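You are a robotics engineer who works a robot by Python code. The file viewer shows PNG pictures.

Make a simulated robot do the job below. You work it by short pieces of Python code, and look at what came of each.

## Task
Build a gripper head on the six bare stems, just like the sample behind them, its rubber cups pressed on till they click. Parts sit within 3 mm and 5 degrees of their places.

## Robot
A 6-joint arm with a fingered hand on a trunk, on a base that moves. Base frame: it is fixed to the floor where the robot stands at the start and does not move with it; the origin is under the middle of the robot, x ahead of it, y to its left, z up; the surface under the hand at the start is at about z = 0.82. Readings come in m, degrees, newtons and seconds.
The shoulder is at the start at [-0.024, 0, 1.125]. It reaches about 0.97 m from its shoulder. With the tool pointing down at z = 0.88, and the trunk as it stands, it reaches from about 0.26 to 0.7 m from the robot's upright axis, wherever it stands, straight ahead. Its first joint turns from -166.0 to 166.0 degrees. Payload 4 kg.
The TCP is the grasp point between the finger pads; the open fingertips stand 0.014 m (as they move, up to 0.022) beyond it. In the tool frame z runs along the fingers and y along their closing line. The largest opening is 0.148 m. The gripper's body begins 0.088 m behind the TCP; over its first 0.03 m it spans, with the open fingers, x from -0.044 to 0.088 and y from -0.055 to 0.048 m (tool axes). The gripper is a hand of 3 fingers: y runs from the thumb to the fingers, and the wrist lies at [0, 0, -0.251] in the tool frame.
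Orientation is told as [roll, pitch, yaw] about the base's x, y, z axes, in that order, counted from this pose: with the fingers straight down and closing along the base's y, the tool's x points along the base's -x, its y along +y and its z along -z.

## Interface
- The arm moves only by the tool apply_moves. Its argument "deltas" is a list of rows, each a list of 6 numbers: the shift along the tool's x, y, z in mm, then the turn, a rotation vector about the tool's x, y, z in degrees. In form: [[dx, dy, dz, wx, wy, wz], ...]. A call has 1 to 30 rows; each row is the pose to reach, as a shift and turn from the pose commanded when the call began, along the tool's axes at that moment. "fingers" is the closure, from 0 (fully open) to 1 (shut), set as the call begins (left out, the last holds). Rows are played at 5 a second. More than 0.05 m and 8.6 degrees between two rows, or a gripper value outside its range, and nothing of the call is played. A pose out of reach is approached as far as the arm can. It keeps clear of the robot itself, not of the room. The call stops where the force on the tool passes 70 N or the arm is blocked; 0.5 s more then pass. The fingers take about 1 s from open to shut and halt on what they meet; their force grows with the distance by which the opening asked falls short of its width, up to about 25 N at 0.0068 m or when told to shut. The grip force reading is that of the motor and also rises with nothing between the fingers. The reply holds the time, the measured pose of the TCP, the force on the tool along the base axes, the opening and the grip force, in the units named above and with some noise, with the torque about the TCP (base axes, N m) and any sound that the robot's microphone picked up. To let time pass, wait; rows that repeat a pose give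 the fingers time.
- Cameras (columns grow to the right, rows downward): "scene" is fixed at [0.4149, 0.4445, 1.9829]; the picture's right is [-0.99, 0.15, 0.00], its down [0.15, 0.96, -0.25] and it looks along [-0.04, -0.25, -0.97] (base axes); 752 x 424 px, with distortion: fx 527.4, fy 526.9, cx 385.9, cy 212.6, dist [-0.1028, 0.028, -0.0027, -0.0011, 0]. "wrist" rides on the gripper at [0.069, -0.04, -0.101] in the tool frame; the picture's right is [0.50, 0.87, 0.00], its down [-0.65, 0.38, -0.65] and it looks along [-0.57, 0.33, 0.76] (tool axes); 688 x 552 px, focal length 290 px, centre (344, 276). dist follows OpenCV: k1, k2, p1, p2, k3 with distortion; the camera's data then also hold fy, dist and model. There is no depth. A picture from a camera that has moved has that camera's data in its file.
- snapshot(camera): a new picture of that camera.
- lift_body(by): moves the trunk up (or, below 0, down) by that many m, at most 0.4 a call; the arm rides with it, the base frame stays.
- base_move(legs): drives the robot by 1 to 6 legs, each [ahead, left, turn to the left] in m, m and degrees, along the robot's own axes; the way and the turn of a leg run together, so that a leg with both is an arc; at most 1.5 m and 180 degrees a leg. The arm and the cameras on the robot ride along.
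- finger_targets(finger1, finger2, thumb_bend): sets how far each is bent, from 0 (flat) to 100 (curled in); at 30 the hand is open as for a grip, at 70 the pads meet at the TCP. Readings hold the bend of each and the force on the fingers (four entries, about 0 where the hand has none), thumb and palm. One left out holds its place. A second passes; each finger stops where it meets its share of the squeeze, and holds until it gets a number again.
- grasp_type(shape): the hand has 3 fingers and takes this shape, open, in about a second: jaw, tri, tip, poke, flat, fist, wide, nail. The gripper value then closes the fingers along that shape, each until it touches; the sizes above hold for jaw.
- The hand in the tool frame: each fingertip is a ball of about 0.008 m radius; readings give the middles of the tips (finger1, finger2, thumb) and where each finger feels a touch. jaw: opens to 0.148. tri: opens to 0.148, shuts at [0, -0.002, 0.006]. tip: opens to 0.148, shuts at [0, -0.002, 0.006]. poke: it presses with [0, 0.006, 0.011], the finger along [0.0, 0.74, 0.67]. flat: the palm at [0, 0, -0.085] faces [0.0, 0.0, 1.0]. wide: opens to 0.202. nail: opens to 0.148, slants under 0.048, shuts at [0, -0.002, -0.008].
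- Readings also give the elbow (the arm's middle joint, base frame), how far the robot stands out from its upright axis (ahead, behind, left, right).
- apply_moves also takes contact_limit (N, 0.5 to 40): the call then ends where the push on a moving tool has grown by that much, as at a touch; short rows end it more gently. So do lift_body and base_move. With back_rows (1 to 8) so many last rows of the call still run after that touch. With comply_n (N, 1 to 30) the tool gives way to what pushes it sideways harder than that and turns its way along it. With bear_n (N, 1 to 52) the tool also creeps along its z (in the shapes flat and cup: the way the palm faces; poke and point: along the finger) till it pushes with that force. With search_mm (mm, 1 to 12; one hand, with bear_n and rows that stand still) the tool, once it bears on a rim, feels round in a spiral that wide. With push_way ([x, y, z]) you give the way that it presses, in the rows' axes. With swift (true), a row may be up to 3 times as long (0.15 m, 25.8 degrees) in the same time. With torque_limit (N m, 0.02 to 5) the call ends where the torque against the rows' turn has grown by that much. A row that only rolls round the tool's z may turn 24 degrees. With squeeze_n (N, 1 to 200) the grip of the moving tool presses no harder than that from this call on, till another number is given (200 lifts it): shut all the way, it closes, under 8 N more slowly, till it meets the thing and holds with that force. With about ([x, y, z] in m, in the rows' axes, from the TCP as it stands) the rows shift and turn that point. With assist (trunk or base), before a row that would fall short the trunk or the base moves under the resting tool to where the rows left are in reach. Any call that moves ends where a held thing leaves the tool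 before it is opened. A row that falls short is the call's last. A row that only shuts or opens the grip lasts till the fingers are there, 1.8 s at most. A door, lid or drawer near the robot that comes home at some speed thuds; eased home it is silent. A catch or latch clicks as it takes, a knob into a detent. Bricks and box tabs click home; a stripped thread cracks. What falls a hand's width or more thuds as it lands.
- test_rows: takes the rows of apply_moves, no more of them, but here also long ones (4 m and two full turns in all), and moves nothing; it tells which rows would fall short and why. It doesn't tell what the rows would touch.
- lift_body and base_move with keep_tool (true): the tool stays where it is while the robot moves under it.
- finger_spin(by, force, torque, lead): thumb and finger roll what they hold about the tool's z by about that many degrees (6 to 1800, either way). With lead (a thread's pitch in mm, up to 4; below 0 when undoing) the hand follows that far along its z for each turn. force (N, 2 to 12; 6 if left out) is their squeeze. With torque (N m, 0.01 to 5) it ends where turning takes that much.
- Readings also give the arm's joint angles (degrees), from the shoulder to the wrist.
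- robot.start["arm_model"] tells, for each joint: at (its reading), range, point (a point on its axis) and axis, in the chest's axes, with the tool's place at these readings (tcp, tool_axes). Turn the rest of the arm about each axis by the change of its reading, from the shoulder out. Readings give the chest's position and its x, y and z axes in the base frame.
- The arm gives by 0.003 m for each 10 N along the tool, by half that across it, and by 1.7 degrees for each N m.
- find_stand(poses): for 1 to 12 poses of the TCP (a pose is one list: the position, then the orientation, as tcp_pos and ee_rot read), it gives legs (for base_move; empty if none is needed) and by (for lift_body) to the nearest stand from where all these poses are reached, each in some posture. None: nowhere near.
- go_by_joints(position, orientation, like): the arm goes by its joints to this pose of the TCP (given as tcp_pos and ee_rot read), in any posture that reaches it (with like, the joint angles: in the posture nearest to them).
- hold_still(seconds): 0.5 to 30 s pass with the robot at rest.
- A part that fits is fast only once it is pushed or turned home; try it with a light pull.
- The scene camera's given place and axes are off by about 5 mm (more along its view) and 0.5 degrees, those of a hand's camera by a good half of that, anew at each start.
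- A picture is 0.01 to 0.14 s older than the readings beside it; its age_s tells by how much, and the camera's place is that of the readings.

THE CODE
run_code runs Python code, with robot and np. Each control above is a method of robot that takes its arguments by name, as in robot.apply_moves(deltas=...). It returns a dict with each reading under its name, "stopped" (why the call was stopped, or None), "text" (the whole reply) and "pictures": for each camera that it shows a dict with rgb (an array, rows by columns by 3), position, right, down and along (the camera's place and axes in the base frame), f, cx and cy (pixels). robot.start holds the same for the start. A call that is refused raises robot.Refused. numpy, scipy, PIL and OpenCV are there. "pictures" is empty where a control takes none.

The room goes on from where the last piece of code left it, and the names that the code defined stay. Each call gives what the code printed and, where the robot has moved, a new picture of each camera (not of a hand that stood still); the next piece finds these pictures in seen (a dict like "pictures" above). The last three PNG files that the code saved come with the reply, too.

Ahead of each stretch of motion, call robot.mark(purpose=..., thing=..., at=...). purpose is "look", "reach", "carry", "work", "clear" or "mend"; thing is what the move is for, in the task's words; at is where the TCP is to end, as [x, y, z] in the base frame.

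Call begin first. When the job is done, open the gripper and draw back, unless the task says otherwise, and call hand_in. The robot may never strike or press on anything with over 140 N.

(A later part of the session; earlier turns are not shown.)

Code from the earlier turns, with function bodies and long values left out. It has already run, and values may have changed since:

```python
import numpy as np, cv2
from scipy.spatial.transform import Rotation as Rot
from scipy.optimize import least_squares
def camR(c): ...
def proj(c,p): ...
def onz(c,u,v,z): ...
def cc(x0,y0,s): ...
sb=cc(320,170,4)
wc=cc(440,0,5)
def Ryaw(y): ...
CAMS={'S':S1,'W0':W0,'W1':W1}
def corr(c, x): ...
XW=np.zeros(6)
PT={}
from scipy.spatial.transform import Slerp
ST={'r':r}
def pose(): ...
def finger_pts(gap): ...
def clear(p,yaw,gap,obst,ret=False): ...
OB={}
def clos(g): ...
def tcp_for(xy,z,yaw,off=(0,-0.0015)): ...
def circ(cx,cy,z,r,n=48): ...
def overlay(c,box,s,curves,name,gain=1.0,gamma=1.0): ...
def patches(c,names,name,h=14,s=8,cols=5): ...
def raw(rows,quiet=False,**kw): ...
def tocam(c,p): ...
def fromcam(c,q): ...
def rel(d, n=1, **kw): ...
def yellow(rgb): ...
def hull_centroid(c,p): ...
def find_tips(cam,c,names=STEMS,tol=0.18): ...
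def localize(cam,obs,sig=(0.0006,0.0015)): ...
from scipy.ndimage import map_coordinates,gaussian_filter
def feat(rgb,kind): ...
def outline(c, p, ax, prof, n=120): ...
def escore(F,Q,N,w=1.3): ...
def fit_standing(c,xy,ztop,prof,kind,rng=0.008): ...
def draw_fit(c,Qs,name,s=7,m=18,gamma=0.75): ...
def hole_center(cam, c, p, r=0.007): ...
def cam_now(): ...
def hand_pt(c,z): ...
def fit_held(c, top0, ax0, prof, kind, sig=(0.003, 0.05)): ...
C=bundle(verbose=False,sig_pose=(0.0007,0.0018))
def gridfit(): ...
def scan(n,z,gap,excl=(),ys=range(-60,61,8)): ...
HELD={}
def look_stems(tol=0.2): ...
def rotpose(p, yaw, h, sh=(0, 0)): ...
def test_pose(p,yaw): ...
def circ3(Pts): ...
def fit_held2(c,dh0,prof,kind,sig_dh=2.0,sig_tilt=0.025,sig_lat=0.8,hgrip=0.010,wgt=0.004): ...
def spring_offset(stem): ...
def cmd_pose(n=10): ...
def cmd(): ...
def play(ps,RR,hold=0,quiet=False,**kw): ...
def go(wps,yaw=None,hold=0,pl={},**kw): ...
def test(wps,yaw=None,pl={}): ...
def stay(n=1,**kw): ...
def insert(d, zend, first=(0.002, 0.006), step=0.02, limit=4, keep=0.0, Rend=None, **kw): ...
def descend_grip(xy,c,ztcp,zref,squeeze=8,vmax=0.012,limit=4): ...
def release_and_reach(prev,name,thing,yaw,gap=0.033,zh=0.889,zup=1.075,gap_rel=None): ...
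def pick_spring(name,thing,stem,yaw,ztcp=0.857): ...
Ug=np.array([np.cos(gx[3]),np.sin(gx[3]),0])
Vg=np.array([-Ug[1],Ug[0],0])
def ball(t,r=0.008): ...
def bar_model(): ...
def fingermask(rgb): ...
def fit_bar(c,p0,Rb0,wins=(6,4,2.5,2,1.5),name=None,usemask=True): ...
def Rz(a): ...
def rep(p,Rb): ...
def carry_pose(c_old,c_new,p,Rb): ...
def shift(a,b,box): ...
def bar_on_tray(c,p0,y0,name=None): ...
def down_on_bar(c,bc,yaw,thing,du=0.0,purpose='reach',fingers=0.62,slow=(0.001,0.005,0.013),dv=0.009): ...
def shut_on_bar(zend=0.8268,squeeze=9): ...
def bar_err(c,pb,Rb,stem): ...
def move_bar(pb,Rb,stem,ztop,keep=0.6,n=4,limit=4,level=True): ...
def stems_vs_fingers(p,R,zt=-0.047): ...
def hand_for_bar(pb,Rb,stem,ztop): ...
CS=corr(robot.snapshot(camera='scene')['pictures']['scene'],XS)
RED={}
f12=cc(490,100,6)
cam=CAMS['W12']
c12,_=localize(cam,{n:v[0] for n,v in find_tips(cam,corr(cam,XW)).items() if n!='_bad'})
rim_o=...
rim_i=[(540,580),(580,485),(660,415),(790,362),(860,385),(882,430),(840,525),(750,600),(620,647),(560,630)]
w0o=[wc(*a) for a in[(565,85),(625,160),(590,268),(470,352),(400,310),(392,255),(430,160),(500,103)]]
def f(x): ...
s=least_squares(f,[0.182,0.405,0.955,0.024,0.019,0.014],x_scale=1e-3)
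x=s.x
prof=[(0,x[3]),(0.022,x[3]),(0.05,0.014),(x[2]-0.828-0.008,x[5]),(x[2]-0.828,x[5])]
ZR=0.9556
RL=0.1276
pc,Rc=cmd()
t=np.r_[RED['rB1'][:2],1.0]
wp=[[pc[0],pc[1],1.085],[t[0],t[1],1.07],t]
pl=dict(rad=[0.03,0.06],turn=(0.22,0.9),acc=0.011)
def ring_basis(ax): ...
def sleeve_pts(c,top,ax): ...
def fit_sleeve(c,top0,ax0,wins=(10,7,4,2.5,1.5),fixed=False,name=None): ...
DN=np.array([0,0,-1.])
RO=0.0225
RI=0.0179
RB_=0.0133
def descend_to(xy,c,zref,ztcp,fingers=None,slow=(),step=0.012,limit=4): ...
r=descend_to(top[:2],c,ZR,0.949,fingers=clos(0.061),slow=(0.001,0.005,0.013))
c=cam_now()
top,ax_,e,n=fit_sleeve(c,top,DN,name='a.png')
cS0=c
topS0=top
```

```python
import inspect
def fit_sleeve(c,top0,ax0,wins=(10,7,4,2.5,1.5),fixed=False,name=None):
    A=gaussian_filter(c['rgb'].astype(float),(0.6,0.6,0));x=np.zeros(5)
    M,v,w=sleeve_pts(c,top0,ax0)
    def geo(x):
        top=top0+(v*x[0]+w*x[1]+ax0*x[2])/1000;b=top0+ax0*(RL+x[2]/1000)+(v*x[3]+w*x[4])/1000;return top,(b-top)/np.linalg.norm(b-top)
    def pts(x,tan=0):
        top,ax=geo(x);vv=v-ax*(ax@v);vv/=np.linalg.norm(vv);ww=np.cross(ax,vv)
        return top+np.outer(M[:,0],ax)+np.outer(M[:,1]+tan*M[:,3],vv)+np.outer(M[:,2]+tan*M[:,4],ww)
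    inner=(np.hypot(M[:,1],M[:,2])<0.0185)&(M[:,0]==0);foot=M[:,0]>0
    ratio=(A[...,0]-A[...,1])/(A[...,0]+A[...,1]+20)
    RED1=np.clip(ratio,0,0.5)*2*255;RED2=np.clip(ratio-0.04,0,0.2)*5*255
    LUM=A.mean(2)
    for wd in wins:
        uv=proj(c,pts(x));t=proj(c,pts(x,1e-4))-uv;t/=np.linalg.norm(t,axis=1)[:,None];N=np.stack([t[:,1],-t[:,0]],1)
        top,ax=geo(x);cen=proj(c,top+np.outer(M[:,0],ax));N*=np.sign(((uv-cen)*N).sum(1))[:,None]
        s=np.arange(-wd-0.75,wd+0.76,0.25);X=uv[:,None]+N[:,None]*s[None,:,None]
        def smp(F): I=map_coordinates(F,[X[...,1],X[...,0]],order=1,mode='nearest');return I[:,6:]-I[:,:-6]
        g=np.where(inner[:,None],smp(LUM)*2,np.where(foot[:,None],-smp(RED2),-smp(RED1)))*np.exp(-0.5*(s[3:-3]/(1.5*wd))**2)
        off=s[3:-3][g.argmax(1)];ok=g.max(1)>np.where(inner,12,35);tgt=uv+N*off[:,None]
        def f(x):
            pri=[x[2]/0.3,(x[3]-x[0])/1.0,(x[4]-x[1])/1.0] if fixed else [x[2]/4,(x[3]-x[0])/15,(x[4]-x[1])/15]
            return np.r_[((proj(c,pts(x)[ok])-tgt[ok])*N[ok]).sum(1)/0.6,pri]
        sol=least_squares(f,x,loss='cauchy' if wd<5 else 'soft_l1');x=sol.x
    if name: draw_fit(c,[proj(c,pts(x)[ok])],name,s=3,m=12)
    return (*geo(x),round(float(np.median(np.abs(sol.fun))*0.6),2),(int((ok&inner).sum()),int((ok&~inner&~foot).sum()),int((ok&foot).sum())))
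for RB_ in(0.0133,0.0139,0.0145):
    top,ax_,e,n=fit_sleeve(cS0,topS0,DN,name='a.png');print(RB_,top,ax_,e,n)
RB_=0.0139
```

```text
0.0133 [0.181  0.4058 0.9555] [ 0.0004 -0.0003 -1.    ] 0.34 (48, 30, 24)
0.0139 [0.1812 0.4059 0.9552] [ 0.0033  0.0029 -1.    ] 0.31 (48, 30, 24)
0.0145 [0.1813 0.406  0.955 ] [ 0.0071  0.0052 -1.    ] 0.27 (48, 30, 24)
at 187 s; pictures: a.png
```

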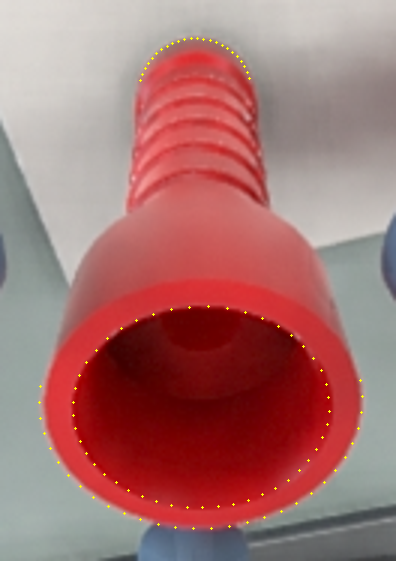

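```python
RB_=0.0134
def carry_vec(c_old,c_new,p,a):
    Rr=camR(c_new).T@camR(c_old);return c_new['position']+Rr@(p-c_old['position']),Rr@a
def grip_and_carry_sleeve(name,top,stem,thing,yaw,zfoot=1.034):
    r=stay(2,fingers=1.0,squeeze_n=10);print(r['fingertips'],r['grip_force'])
    if min(r['finger forces'][0],r['finger forces'][1],r['finger forces'][4])<2: print('weak grip');return False
    c=cam_now();top,ax_,e,n=fit_sleeve(c,top,DN,wins=(6,4,2.5,1.5));print('gripped',top,ax_,e,n)
    pm,Rm=pose();pc,Rc=cmd();HELD.update(c=c,top=top,ax=ax_);del OB[name]
    Rr=Ryaw(yaw)@Rm.T;foot=Rr@(top+ax_*RL-pm);t=np.r_[PT[stem][:2],zfoot]-foot
    wp=[[pc[0],pc[1],1.185],[t[0],t[1],1.185],t];pl=dict(rad=[0.09,0.025],turn=(0.3,0.85),acc=0.009,vmax=0.042)
    if not test(wp,yaw,pl): return False
    robot.mark(purpose='carry',thing=thing,at=list(t))
    r=go(wp,yaw,pl=pl);return not r['stopped']
def sleeve_offset(stem,name='a.png'):
    c=look_stems();top,ax_,e,n=fit_sleeve(c,*carry_vec(HELD['c'],c,HELD['top'],HELD['ax']),wins=(8,5,2.5,1.5))
    HELD.update(c=c,top=top,ax=ax_);ft=top+ax_*RL-PT[stem]
    print('fit',e,n,'foot-stem U,V,z',np.round([ft@Ug*1000,ft@Vg*1000,ft[2]*1000],1),'lean of top U,V deg',np.round(np.degrees([-ax_@Ug,-ax_@Vg]),2))
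    if name:
        e1,e2=ring_basis(ax_);an=np.linspace(0,2*np.pi,40);ring=np.outer(np.cos(an),e1)+np.outer(np.sin(an),e2)
        overlay(c,(284,85,404,315),3,[(top+ring*RI,'yellow'),(top+ax_*RL+ring*RB_,'yellow'),(circ(*PT[stem],0.0036),'cyan'),(circ(*PT[stem][:2],0.909,0.0054),'cyan')],name)
    return ft,top,ax_
if grip_and_carry_sleeve('rB1',topS0,'B1','first red sleeve',8.3): ft,top,ax_=sleeve_offset('B1')
```

```text
t 188.6 rows 2 tcp [0.1842, 0.408, 0.9473] err [ 0.6  2.2 -1.7] rot [-0.1, 0.0, 8.1] F [0.0, 0.1, 0.0] gap 0.0382 ff [6.8, 6.4, 0.0, 0.0, 7.0] ['mean force: [-0.06, 0.14, 0.37]']
[[0.0258, 0.0152, 0.006], [-0.0233, 0.0143, 0.0058], [-0.0001, -0.0248, 0.006]] 10.1
gripped [0.1812 0.408  0.9557] [-0.0027 -0.0175 -0.9998] 0.26 (48, 30, 24)
17 every row is in reach
t 192.5 rows 17 tcp [0.44, 0.2116, 1.1549] err [0.8 0.5 1.8] rot [-0.1, 0.0, 8.1] F [-0.5, -0.2, -1.3] gap 0.0378 ff [9.4, 8.6, 0.0, 0.0, 9.0] []
tips {'A1': array([-0.1,  0.2]), 'A2': array([0.2, 0. ]), 'B2': array([ 0. , -0.1]), 'B3': array([-0.1, -0.1])} cam corr [-0.6 -0.1  0.3]
fit 0.32 (48, 30, 24) foot-stem U,V,z [-0.4  2.6 13.6] lean of top U,V deg [-0.73  0.31]
at 192 s; pictures: scene, wrist, a.png
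```

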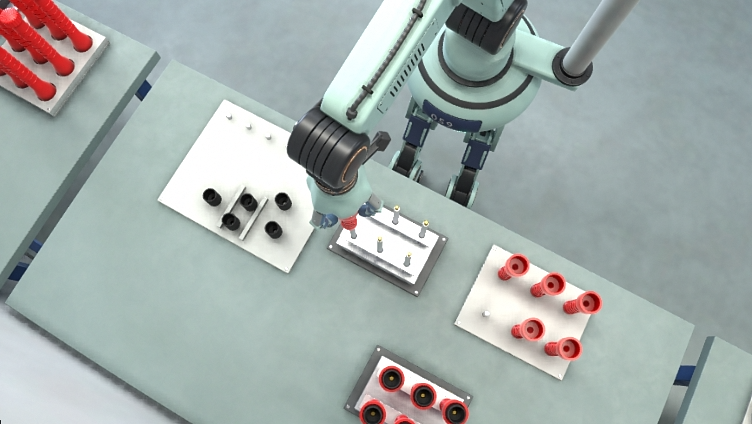

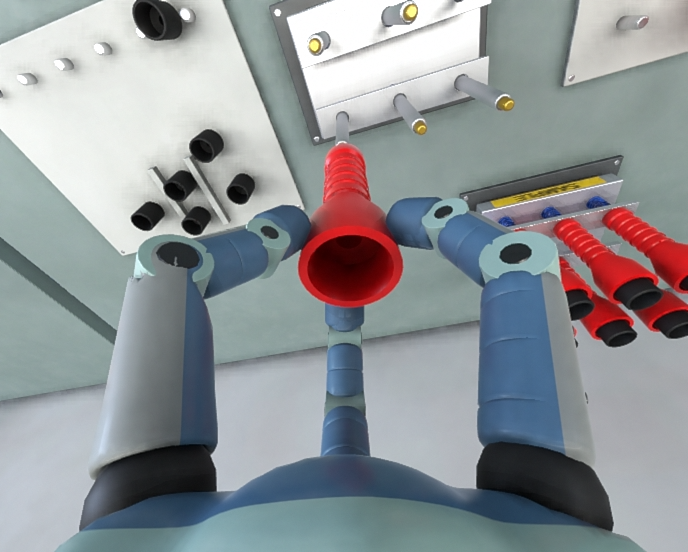

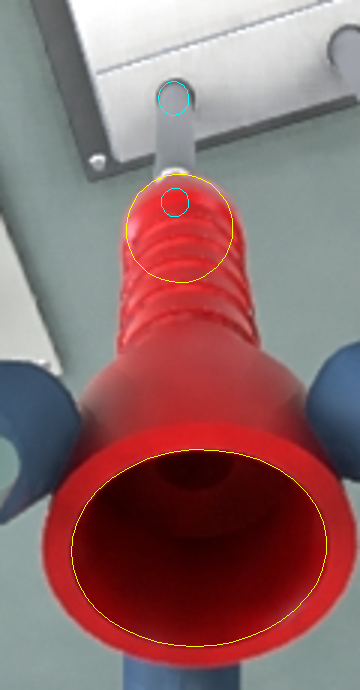

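```python
def align_rot(a,b):
    v=np.cross(a,b);return Rot.from_rotvec(v/max(np.linalg.norm(v),1e-12)*np.arctan2(np.linalg.norm(v),a@b)).as_matrix()
def move_part(top,ax_,length,stem,zfoots,keep=0.7,limit=4,straighten=1.0,lead=2,bias=(0,0),**kw):
    # bring the part's foot onto the stem axis, upright, through the given foot heights
    pm,Rm=pose();pc,Rc=cmd();foot=top+ax_*length
    Rr=Rot.from_rotvec(Rot.from_matrix(align_rot(ax_,DN)).as_rotvec()*straighten).as_matrix();Rn=Rr@Rc
    sl=Slerp([0,1],Rot.from_matrix([Rc,Rn]));ps=[];RR=[]
    for i,z in enumerate(zfoots):
        f=min(1,(i+1)/lead);Ri=sl(f).as_matrix();Rri=Ri@Rc.T
        fi=np.r_[foot[:2]+(PT[stem][:2]+np.array(bias)-foot[:2])*f,z]
        ps.append(fi-Rri@(foot-pm)-(pm-pc)*(1-(1-keep)*f));RR.append(Ri)
    if limit: kw['contact_limit']=limit
    return play(ps,RR,**kw)
r=move_part(top,ax_,RL,'B1',[1.031,1.025,1.015])
ft,top,ax_=sleeve_offset('B1')
```

```text
t 193.8 rows 3 tcp [0.44, 0.2089, 1.1337] err [ 1.   1.4 -0.9] rot [0.5, 0.3, 8.3] F [0.6, 0.2, -1.6] gap 0.0378 ff [9.4, 8.6, 0.0, 0.0, 8.9] []
tips {'A1': array([-0.1,  0.4]), 'A2': array([0.2, 0. ]), 'B2': array([-0.1, -0.2]), 'B3': array([-0.2, -0.2])} cam corr [-0.7  0.3  0.6]
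fit 0.28 (48, 30, 24) foot-stem U,V,z [ 0.4  0.3 -5.5] lean of top U,V deg [-0.24  0.27]
at 194 s; pictures: scene, wrist, a.png
```

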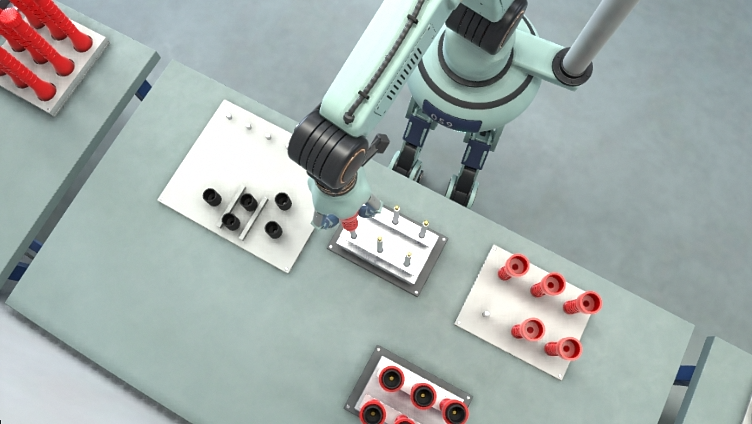

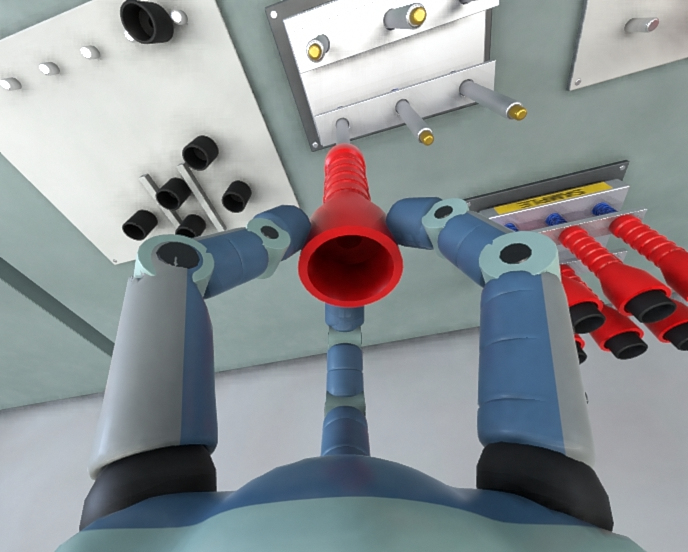

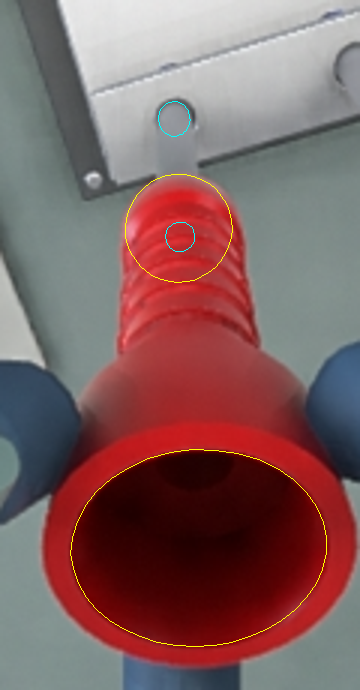

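```python
robot.mark(purpose='carry',thing='first red sleeve',at=[PT['B1'][0],PT['B1'][1],1.028])
r=move_part(top,ax_,RL,'B1',[1.012,1.005,0.985,0.96,0.935,0.915,0.905],straighten=0.5,lead=1)
ft,top,ax_=sleeve_offset('B1');print(top)
```

```text
t 195.0 rows 7 tcp [0.4396, 0.2086, 1.1272] err [  0.7   1.1 102.8] rot [0.8, 0.2, 8.2] F [0.3, 0.2, 0.8] gap 0.0385 ff [10.1, 9.8, 0.0, 0.0, 9.9] ["stopped in row 3: the force on the tool changed by as much as was asked; the commanded pose now lies on the row's line, as far along as the tool got"]
tips {'A1': array([-0.1,  0.5]), 'B2': array([-0. , -0.1]), 'B3': array([ 0.1, -0.1])} cam corr [-1.4 -0.7 -0.6]
fit 0.34 (48, 30, 24) foot-stem U,V,z [ -0.5   1.6 -11.8] lean of top U,V deg [ 0.2  -0.13]
[0.4366 0.2102 1.1363]
at 195 s; pictures: scene, wrist, a.png
```

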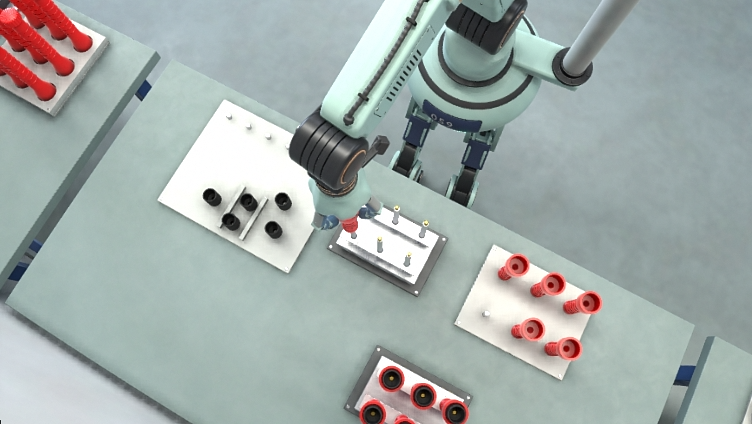

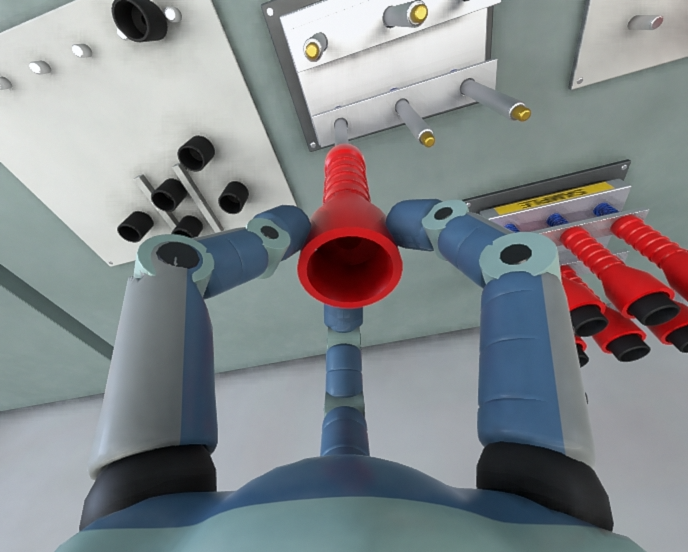

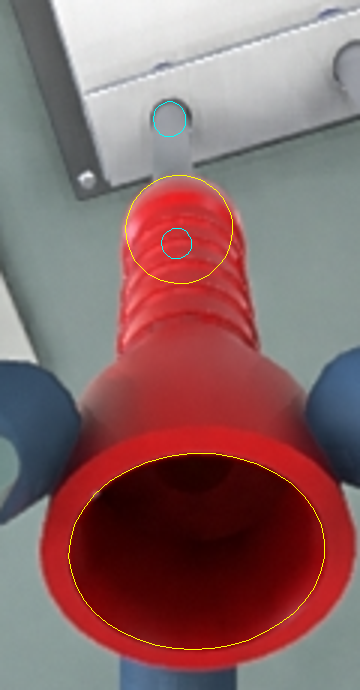

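```python
zf=ft[2]+PT['B1'][2]
r=move_part(top,ax_,RL,'B1',[zf+0.0007,zf+0.0003,1.003,0.985,0.96,0.935,0.915,0.905],straighten=0,lead=1,keep=1.0)
ft,top,ax_=sleeve_offset('B1');print(top)
```

```text
t 196.4 rows 8 tcp [0.4384, 0.2071, 1.1273] err [ -0.    0.8 104.1] rot [0.8, 0.2, 8.2] F [0.2, 1.3, 0.2] gap 0.0385 ff [10.2, 10.0, 0.0, 0.0, 9.6] ["stopped in row 4: the force on the tool changed by as much as was asked; the commanded pose now lies on the row's line, as far along as the tool got"]
tips {'A1': array([-0.2,  0.7]), 'A2': array([0.2, 0. ]), 'B2': array([-0.1, -0.1]), 'B3': array([ 0.1, -0.2])} cam corr [-0.6 -0.6 -0.4]
fit 0.27 (48, 30, 24) foot-stem U,V,z [ -1.    0.1 -11.7] lean of top U,V deg [ 0.51 -0.67]
[0.4351 0.2079 1.1363]
at 196 s; pictures: scene, wrist, a.png
```

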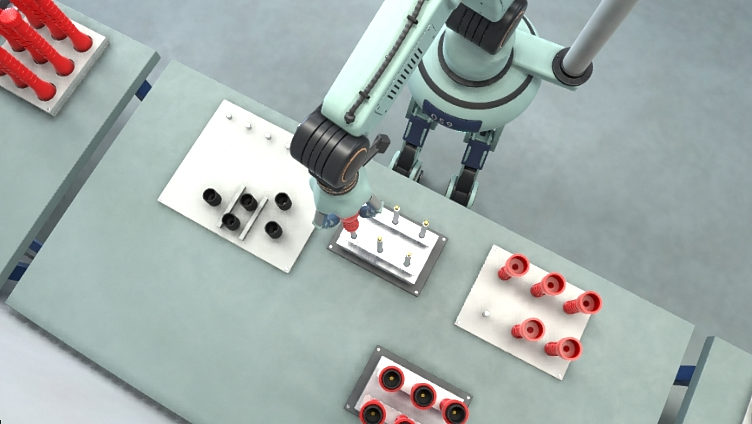

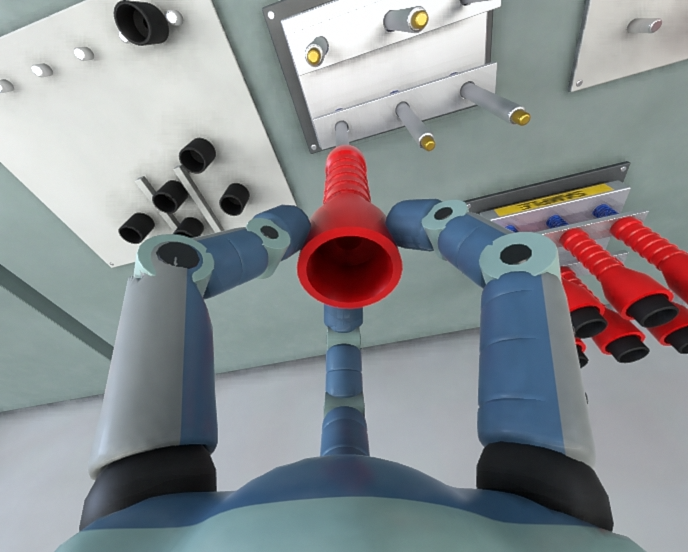

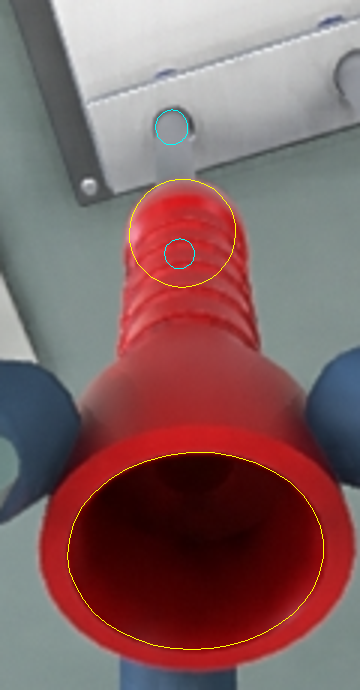

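```python
def avg_pic(n=6):
    cams=[robot.snapshot(camera='wrist')['pictures']['wrist'] for i in range(n)];c=dict(cams[-1]);c['rgb']=np.mean([k['rgb'].astype(float) for k in cams],0).astype(np.uint8);return c
c=dict(HELD['c']);c['rgb']=avg_pic()['rgb']
e1_,e2_=ring_basis(ax_);an=np.linspace(0,2*np.pi,40);ring=np.outer(np.cos(an),e1_)+np.outer(np.sin(an),e2_)
overlay(c,(315,112,375,182),15,[(top+ax_*RL+ring*RB_,'yellow'),(circ(*PT['B1'][:2],1.009,0.0054),'cyan'),(circ(*PT['B1'][:2],0.909,0.0054),'cyan'),(circ(*PT['B1'][:2],0.96,0.0054),'cyan')],'a.png')
c0=dict(cS0);t0,a0,_,_=fit_sleeve(cS0,topS0,DN)
overlay(c0,(315,112,375,182),15,[(circ(*t0[:2],0.828,RB_),'yellow')],'b.png')
print(ST['r']['wrist_torque'],ST['r']['ft_force'])
```

```text
[-0.03, -0.02, -0.02] [0.2, 1.3, 0.2]
at 196 s; pictures: a.png, b.png
```

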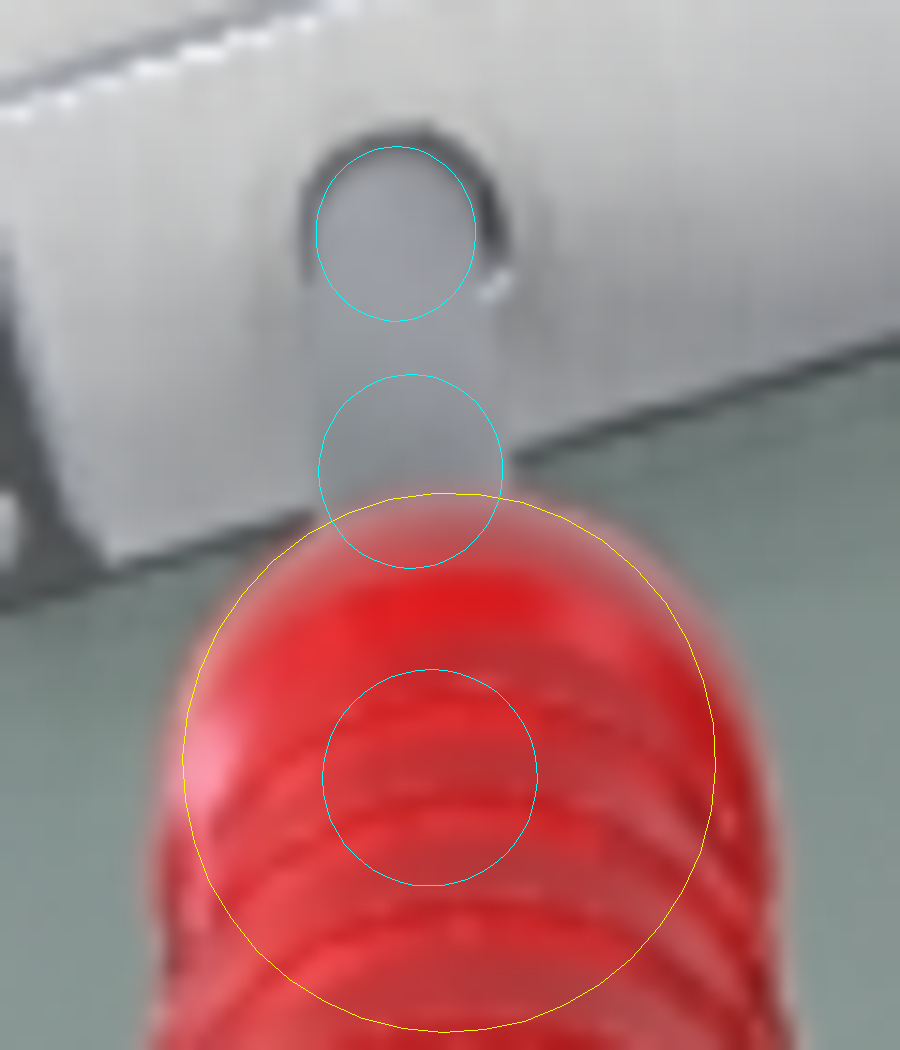

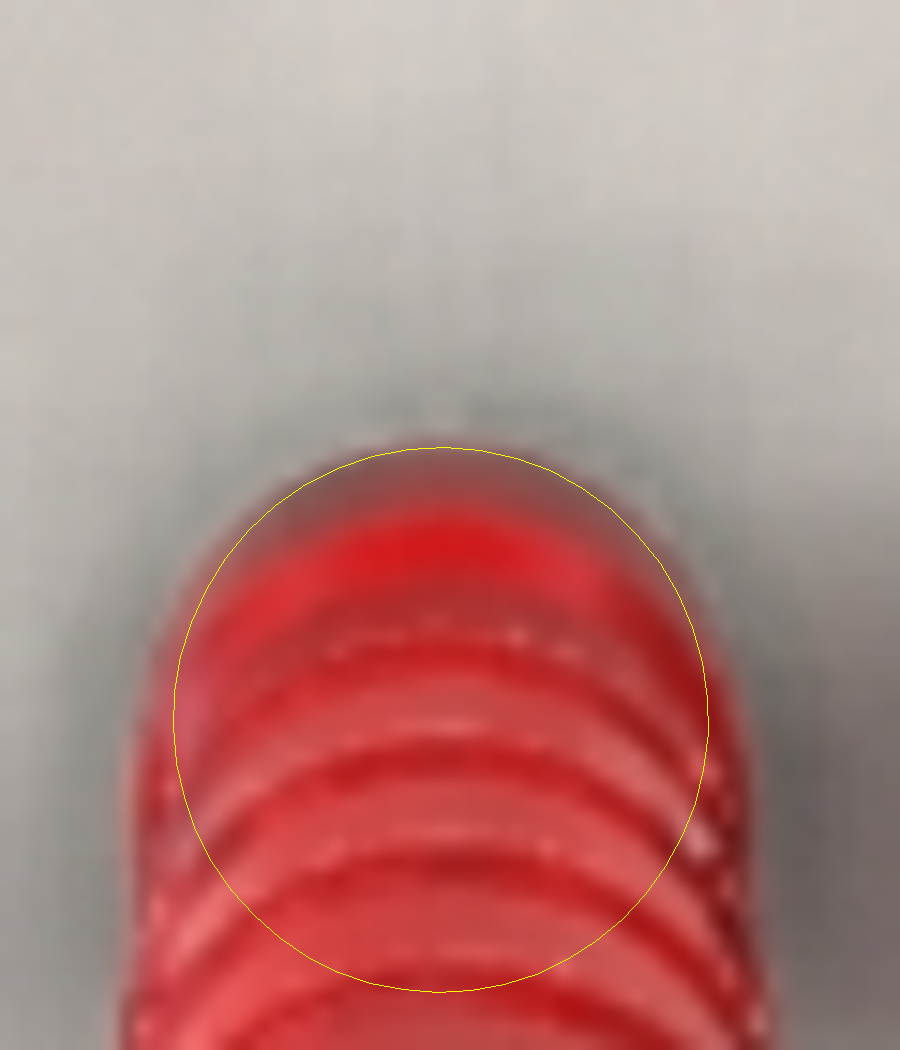

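```python
zf=ft[2]+PT['B1'][2]
robot.mark(purpose='mend',thing='first red sleeve',at=[PT['B1'][0],PT['B1'][1],1.028])
r=move_part(top,ax_,RL,'B1',[zf+0.003,zf+0.0035],straighten=0.6,lead=2,keep=1.0,limit=None)
ft,top,ax_=sleeve_offset('B1',None)
```

```text
t 196.9 rows 2 tcp [0.4378, 0.2059, 1.13] err [-1.4 -0.5  0.1] rot [0.4, 0.2, 8.3] F [0.6, -1.1, -0.4] gap 0.0385 ff [9.8, 9.3, 0.0, 0.0, 9.6] []
tips {'A1': array([-0.1,  0.5]), 'A2': array([ 0.2, -0. ]), 'B2': array([-0.1, -0.2]), 'B3': array([-0.1, -0.2])} cam corr [-0.5  0.2  0.4]
fit 0.29 (48, 30, 24) foot-stem U,V,z [-0.4 -1.1 -9.1] lean of top U,V deg [ 0.29 -0.19]
at 197 s; pictures: scene, wrist
```

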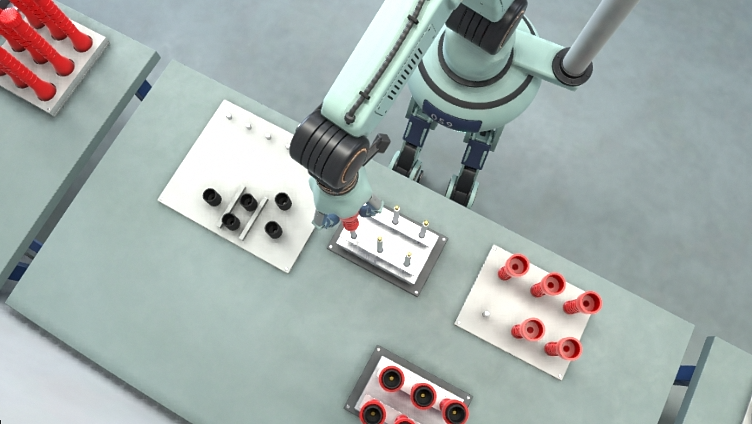

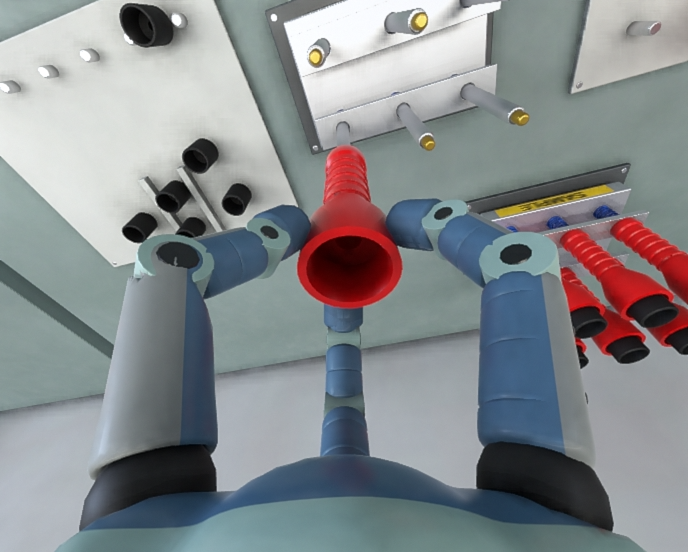

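```python
pc,Rc=cmd();d=Ug*0.0002-Vg*0.0009
ps=[pc+d+[0,0,-z] for z in(0.0015,0.005,0.012,0.03,0.055,0.08,0.098,0.107)]
robot.mark(purpose='carry',thing='first red sleeve',at=[PT['B1'][0],PT['B1'][1],1.028])
r=play(ps,[Rc]*len(ps),contact_limit=4)
ft,top,ax_=sleeve_offset('B1',None);print(top)
```

```text
t 202.1 rows 8 tcp [0.4394, 0.205, 1.027] err [ 0.5 -0.6  4.1] rot [0.5, 0.3, 8.3] F [0.5, 1.0, 0.3] gap 0.0385 ff [10.6, 10.2, 0.0, 0.0, 9.2] ["stopped in row 8: the force on the tool changed by as much as was asked; the commanded pose now lies on the row's line, as far along as the tool got"]
tips {'A1': array([-0.1,  0.2]), 'B3': array([-0. , -0.2])} cam corr [-1.2  0.3  0.6]
fit 0.48 (48, 30, 24) foot-stem U,V,z [   0.1   -0.4 -112.2] lean of top U,V deg [ 0.32 -0.66]
[0.4354 0.2071 1.0358]
at 202 s; pictures: scene, wrist
```

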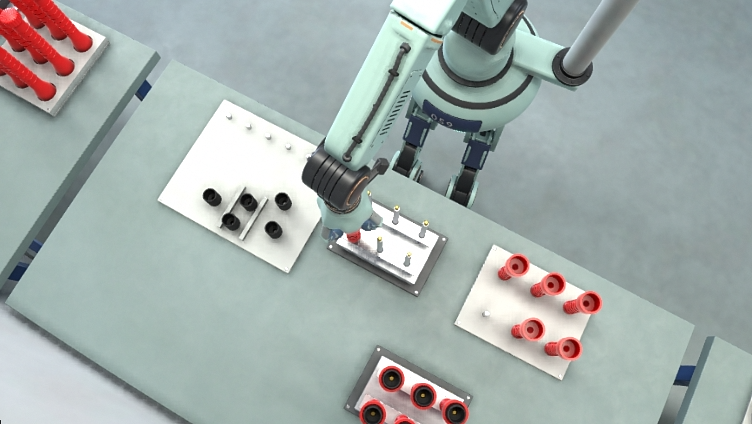

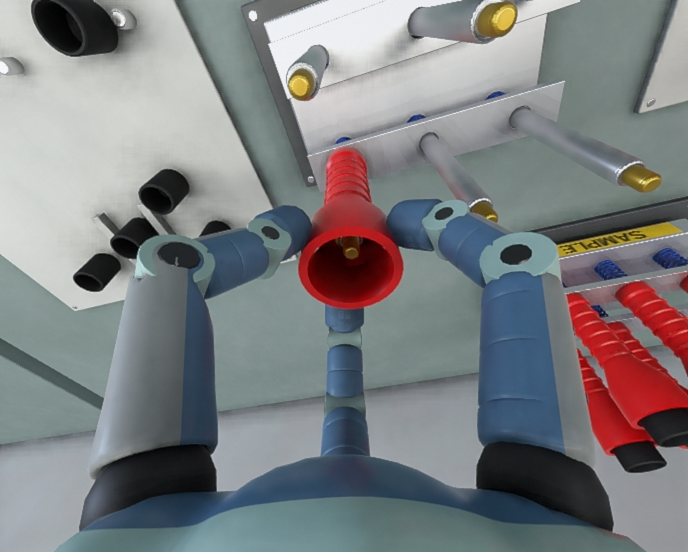

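```python
PLACED={}
def release_sleeve_and_reach(prev,name,thing,yaw,zh=0.985,gap=0.060):
    pc,Rc=cmd()
    robot.mark(purpose='clear',thing=prev,at=[pc[0],pc[1],1.07])
    stay(fingers=clos(0.057),quiet=True)
    t=np.r_[OB[name][:2],zh]
    robot.mark(purpose='reach',thing=thing,at=list(t))
    return go([[pc[0],pc[1],1.09],[t[0],t[1],1.07],t],yaw,pl=dict(rad=[0.028,0.06],turn=(0.15,0.85),acc=0.011),fingers=clos(gap))
def pick_sleeve(name,stem,thing,yaw):
    c=cam_now();top,ax_,e,n=fit_sleeve(c,np.r_[OB[name][:2],ZR],DN,fixed=True);print('found',top,'moved',np.round((top[:2]-OB[name][:2])*1000,1),e,n)
    if e>0.6 or n[0]<35: print('poor fit');return False
    r=descend_to(top[:2],c,ZR,0.949)
    if r['stopped']: return False
    return grip_and_carry_sleeve(name,top,stem,thing,yaw,zfoot=1.031)
r=release_sleeve_and_reach('first red sleeve','rB2','second red sleeve',8.3)
if pick_sleeve('rB2','B2','second red sleeve',8.3): ft,top,ax_=sleeve_offset('B2')
```

```text
t 206.5 rows 15 tcp [0.1179, 0.4524, 0.9853] err [-0.7  0.2  0.3] rot [-0.1, 0.0, 8.2] F [0.1, 0.1, -0.6] gap 0.061 ff [0.1, 0.0, 0.1, 0.0, 0.0] []
found [0.1185 0.4539 0.956 ] moved [-0.   1.6] 0.47 (48, 30, 24)
t 208.3 rows 4 tcp [0.1159, 0.4546, 0.9502] err [-2.7  0.2  1.2] rot [0.0, 0.0, 8.2] F [0.3, 0.3, -0.3] gap 0.061 ff [0.0, 0.0, 0.0, 0.1, 0.0] []
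t 209.8 rows 2 tcp [0.1159, 0.4544, 0.95] err [-2.7  0.   1. ] rot [0.0, 0.0, 8.2] F [0.7, 0.3, -0.3] gap 0.0392 ff [5.5, 6.6, 0.0, 0.1, 6.5] ['mean force: [0.29, 0.08, 0.2]']
[[0.0245, 0.0147, 0.0059], [-0.0229, 0.0136, 0.0066], [0.0001, -0.0267, 0.0062]] 6.9
gripped [0.1152 0.4546 0.9555] [ 0.0119  0.     -0.9999] 0.46 (48, 30, 24)
18 every row is in reach
t 213.8 rows 18 tcp [0.3859, 0.2462, 1.1539] err [0.4 0.4 0.8] rot [0.0, 0.0, 8.2] F [0.3, 0.6, -0.1] gap 0.0391 ff [8.9, 9.0, 0.0, 0.0, 9.3] []
tips {'A1': array([-0.1,  0.3]), 'A2': array([-0.2,  0.4]), 'A3': array([ 0.3, -0.3]), 'B3': array([ 0. , -0.2])} cam corr [ 0.1  0.2 -0.6]
fit 0.32 (48, 30, 24) foot-stem U,V,z [-1.5 -3.1 11.9] lean of top U,V deg [-0.07 -0.09]
at 214 s; pictures: scene, wrist, a.png
```

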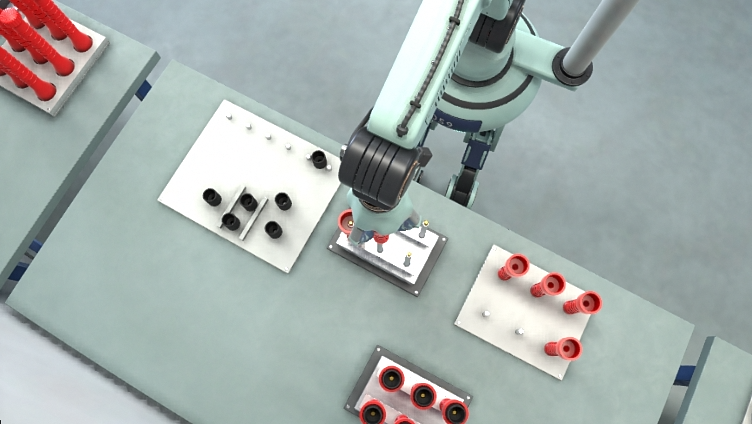

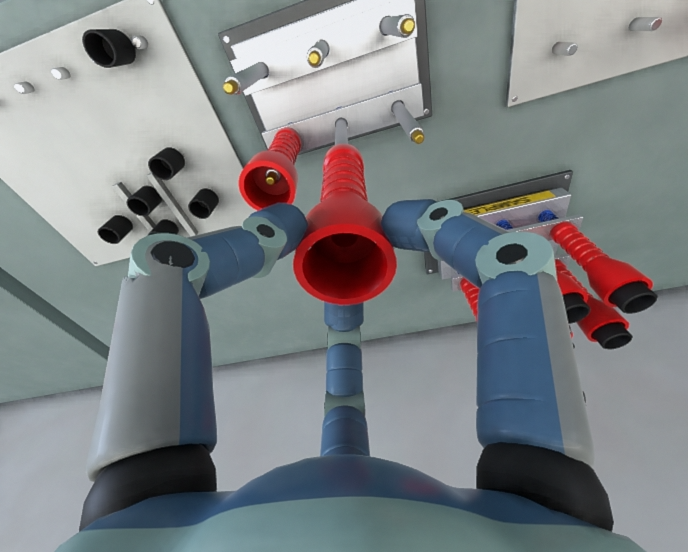

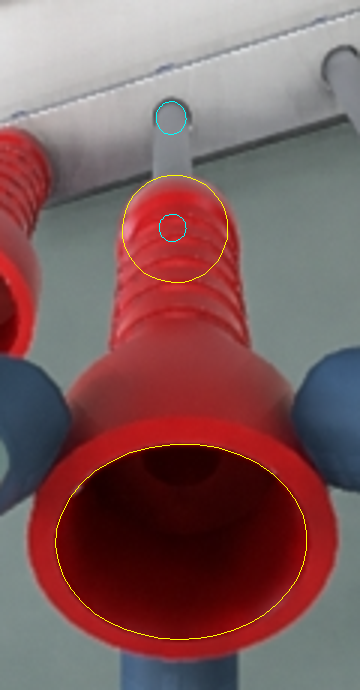

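```python
def seat_sleeve(stem,thing,top,ax_):
    robot.mark(purpose='carry',thing=thing,at=[PT[stem][0],PT[stem][1],1.028])
    r=move_part(top,ax_,RL,stem,[1.029,1.024,1.016],straighten=1.0 if np.hypot(*ax_[:2])>0.009 else 0,keep=0.8)
    ft,top,ax_=sleeve_offset(stem,None)
    if r['stopped'] or np.hypot(*ft[:2])>0.0035: return False,ft,top,ax_
    zf=ft[2]+PT[stem][2]
    r=move_part(top,ax_,RL,stem,[zf-0.001,1.011,1.004,0.985,0.96,0.935,0.915,0.905],straighten=0,lead=1,keep=1.0)
    ft,top,ax_=sleeve_offset(stem,None);print('top z',round(top[2],4));return top[2]<1.039,ft,top,ax_
ok,ft,top,ax_=seat_sleeve('B2','second red sleeve',top,ax_)
```

```text
t 214.9 rows 3 tcp [0.3889, 0.248, 1.1364] err [ 0.3  0.5 -0.5] rot [0.0, 0.0, 8.2] F [0.2, 0.6, -0.3] gap 0.0391 ff [9.0, 9.0, 0.0, 0.0, 9.3] []
tips {'A1': array([-0. ,  0.1]), 'A2': array([-0.2,  0.4]), 'A3': array([ 0.4, -0.2]), 'B3': array([-0.1, -0.2])} cam corr [-0.1  0.  -0.3]
fit 0.45 (48, 30, 24) foot-stem U,V,z [-0.1  1.6 -4.6] lean of top U,V deg [-0.02  0.02]
t 220.3 rows 8 tcp [0.3889, 0.2457, 1.0301] err [ 1.1 -0.4  4. ] rot [0.0, 0.0, 8.2] F [0.0, -1.2, 0.7] gap 0.0388 ff [9.6, 9.4, 0.0, 0.1, 10.5] ["stopped in row 8: the force on the tool changed by as much as was asked; the commanded pose now lies on the row's line, as far along as the tool got"]
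tips {'A1': array([ 0., -0.]), 'A2': array([-0. ,  0.1])} cam corr [-1.1 -0.9  0.5]
fit 0.33 (48, 30, 24) foot-stem U,V,z [  -0.6   -0.6 -111.7] lean of top U,V deg [-0.18  0.19]
top z 1.0363
at 220 s; pictures: scene, wrist
```

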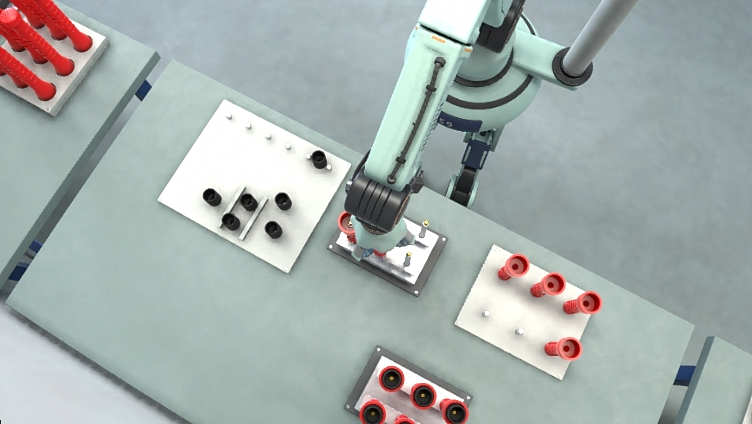

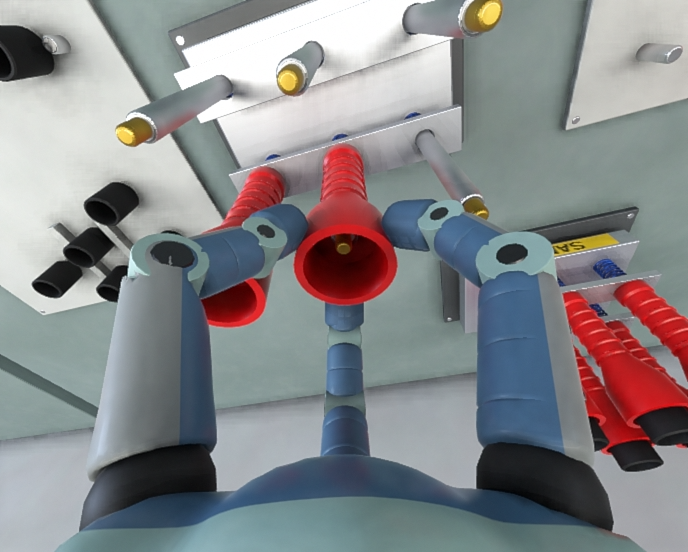

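```python
r=release_sleeve_and_reach('second red sleeve','rB3','third red sleeve',8.3)
ok=False
if pick_sleeve('rB3','B3','third red sleeve',8.3):
    ft,top,ax_=sleeve_offset('B3')
    if np.hypot(*ft[:2])<0.007 and ft[2]>0.006: ok,ft,top,ax_=seat_sleeve('B3','third red sleeve',top,ax_)
print(ok)
```

```text
t 224.7 rows 15 tcp [0.053, 0.4982, 0.9844] err [-0.3 -1.7 -0.6] rot [-0.1, 0.0, 8.2] F [0.5, 0.3, -0.3] gap 0.0623 ff [0.0, 0.0, 0.1, 0.1, 0.1] []
found [0.0525 0.502  0.9556] moved [-0.8  2.1] 0.26 (48, 30, 24)
t 226.5 rows 4 tcp [0.0551, 0.4991, 0.9477] err [ 0.1 -0.6 -1.3] rot [0.0, 0.0, 8.2] F [-0.4, 0.6, -1.1] gap 0.0623 ff [0.0, 0.1, 0.1, 0.1, 0.1] []
t 228.2 rows 2 tcp [0.0551, 0.499, 0.9479] err [ 0.1 -0.7 -1.1] rot [0.0, 0.0, 8.2] F [-0.1, 0.4, 0.0] gap 0.0401 ff [8.6, 8.8, 0.1, 0.0, 7.8] ['mean force: [-0.18, 0.17, -0.05]']
[[0.0252, 0.014, 0.0061], [-0.0222, 0.0128, 0.0058], [0.0001, -0.0266, 0.0049]] 9.7
gripped [0.0539 0.4999 0.9547] [ 0.0123  0.01   -0.9999] 0.45 (48, 30, 24)
18 every row is in reach
t 232.1 rows 18 tcp [0.3367, 0.2815, 1.1519] err [0.2 0.7 0.1] rot [-0.2, 0.0, 8.2] F [-0.8, 0.3, -0.4] gap 0.0402 ff [9.0, 8.7, 0.1, 0.0, 7.5] []
tips {'A1': array([ 0.4, -0.1]), 'A2': array([-0.1, -0. ]), 'A3': array([-0.2,  0. ])} cam corr [0.2 0.3 0.6]
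fit 0.29 (48, 30, 24) foot-stem U,V,z [ 0.7 -4.5 11.3] lean of top U,V deg [-1.17  0.03]
t 233.3 rows 3 tcp [0.3406, 0.2839, 1.135] err [ 0.1  0.4 -1. ] rot [0.6, 0.8, 8.2] F [0.1, -1.2, -1.1] gap 0.0406 ff [9.3, 9.4, 0.0, 0.1, 7.3] []
tips {'A1': array([ 0.3, -0. ]), 'A2': array([-0.1,  0.1]), 'A3': array([-0.2, -0. ])} cam corr [-0.8 -0.4  0.9]
fit 0.48 (48, 30, 24) foot-stem U,V,z [-1.4  0.9 -4.3] lean of top U,V deg [0.25 0.18]
t 238.7 rows 8 tcp [0.3402, 0.2824, 1.0283] err [-0.9  0.5  3.4] rot [0.7, 0.8, 8.2] F [-3.4, 1.1, -0.5] gap 0.0406 ff [10.4, 9.3, 0.0, 0.1, 7.3] ["stopped in row 8: the force on the tool changed by as much as was asked; the commanded pose now lies on the row's line, as far along as the tool got"]
tips {'A2': array([ 0. , -0.1]), 'A3': array([-0. ,  0.2])} cam corr [-1.4 -0.8  0.3]
fit 0.3 (48, 30, 24) foot-stem U,V,z [  -0.9   -1.5 -111.4] lean of top U,V deg [0.78 0.55]
top z 1.0366
True
at 239 s; pictures: scene, wrist, a.png
```

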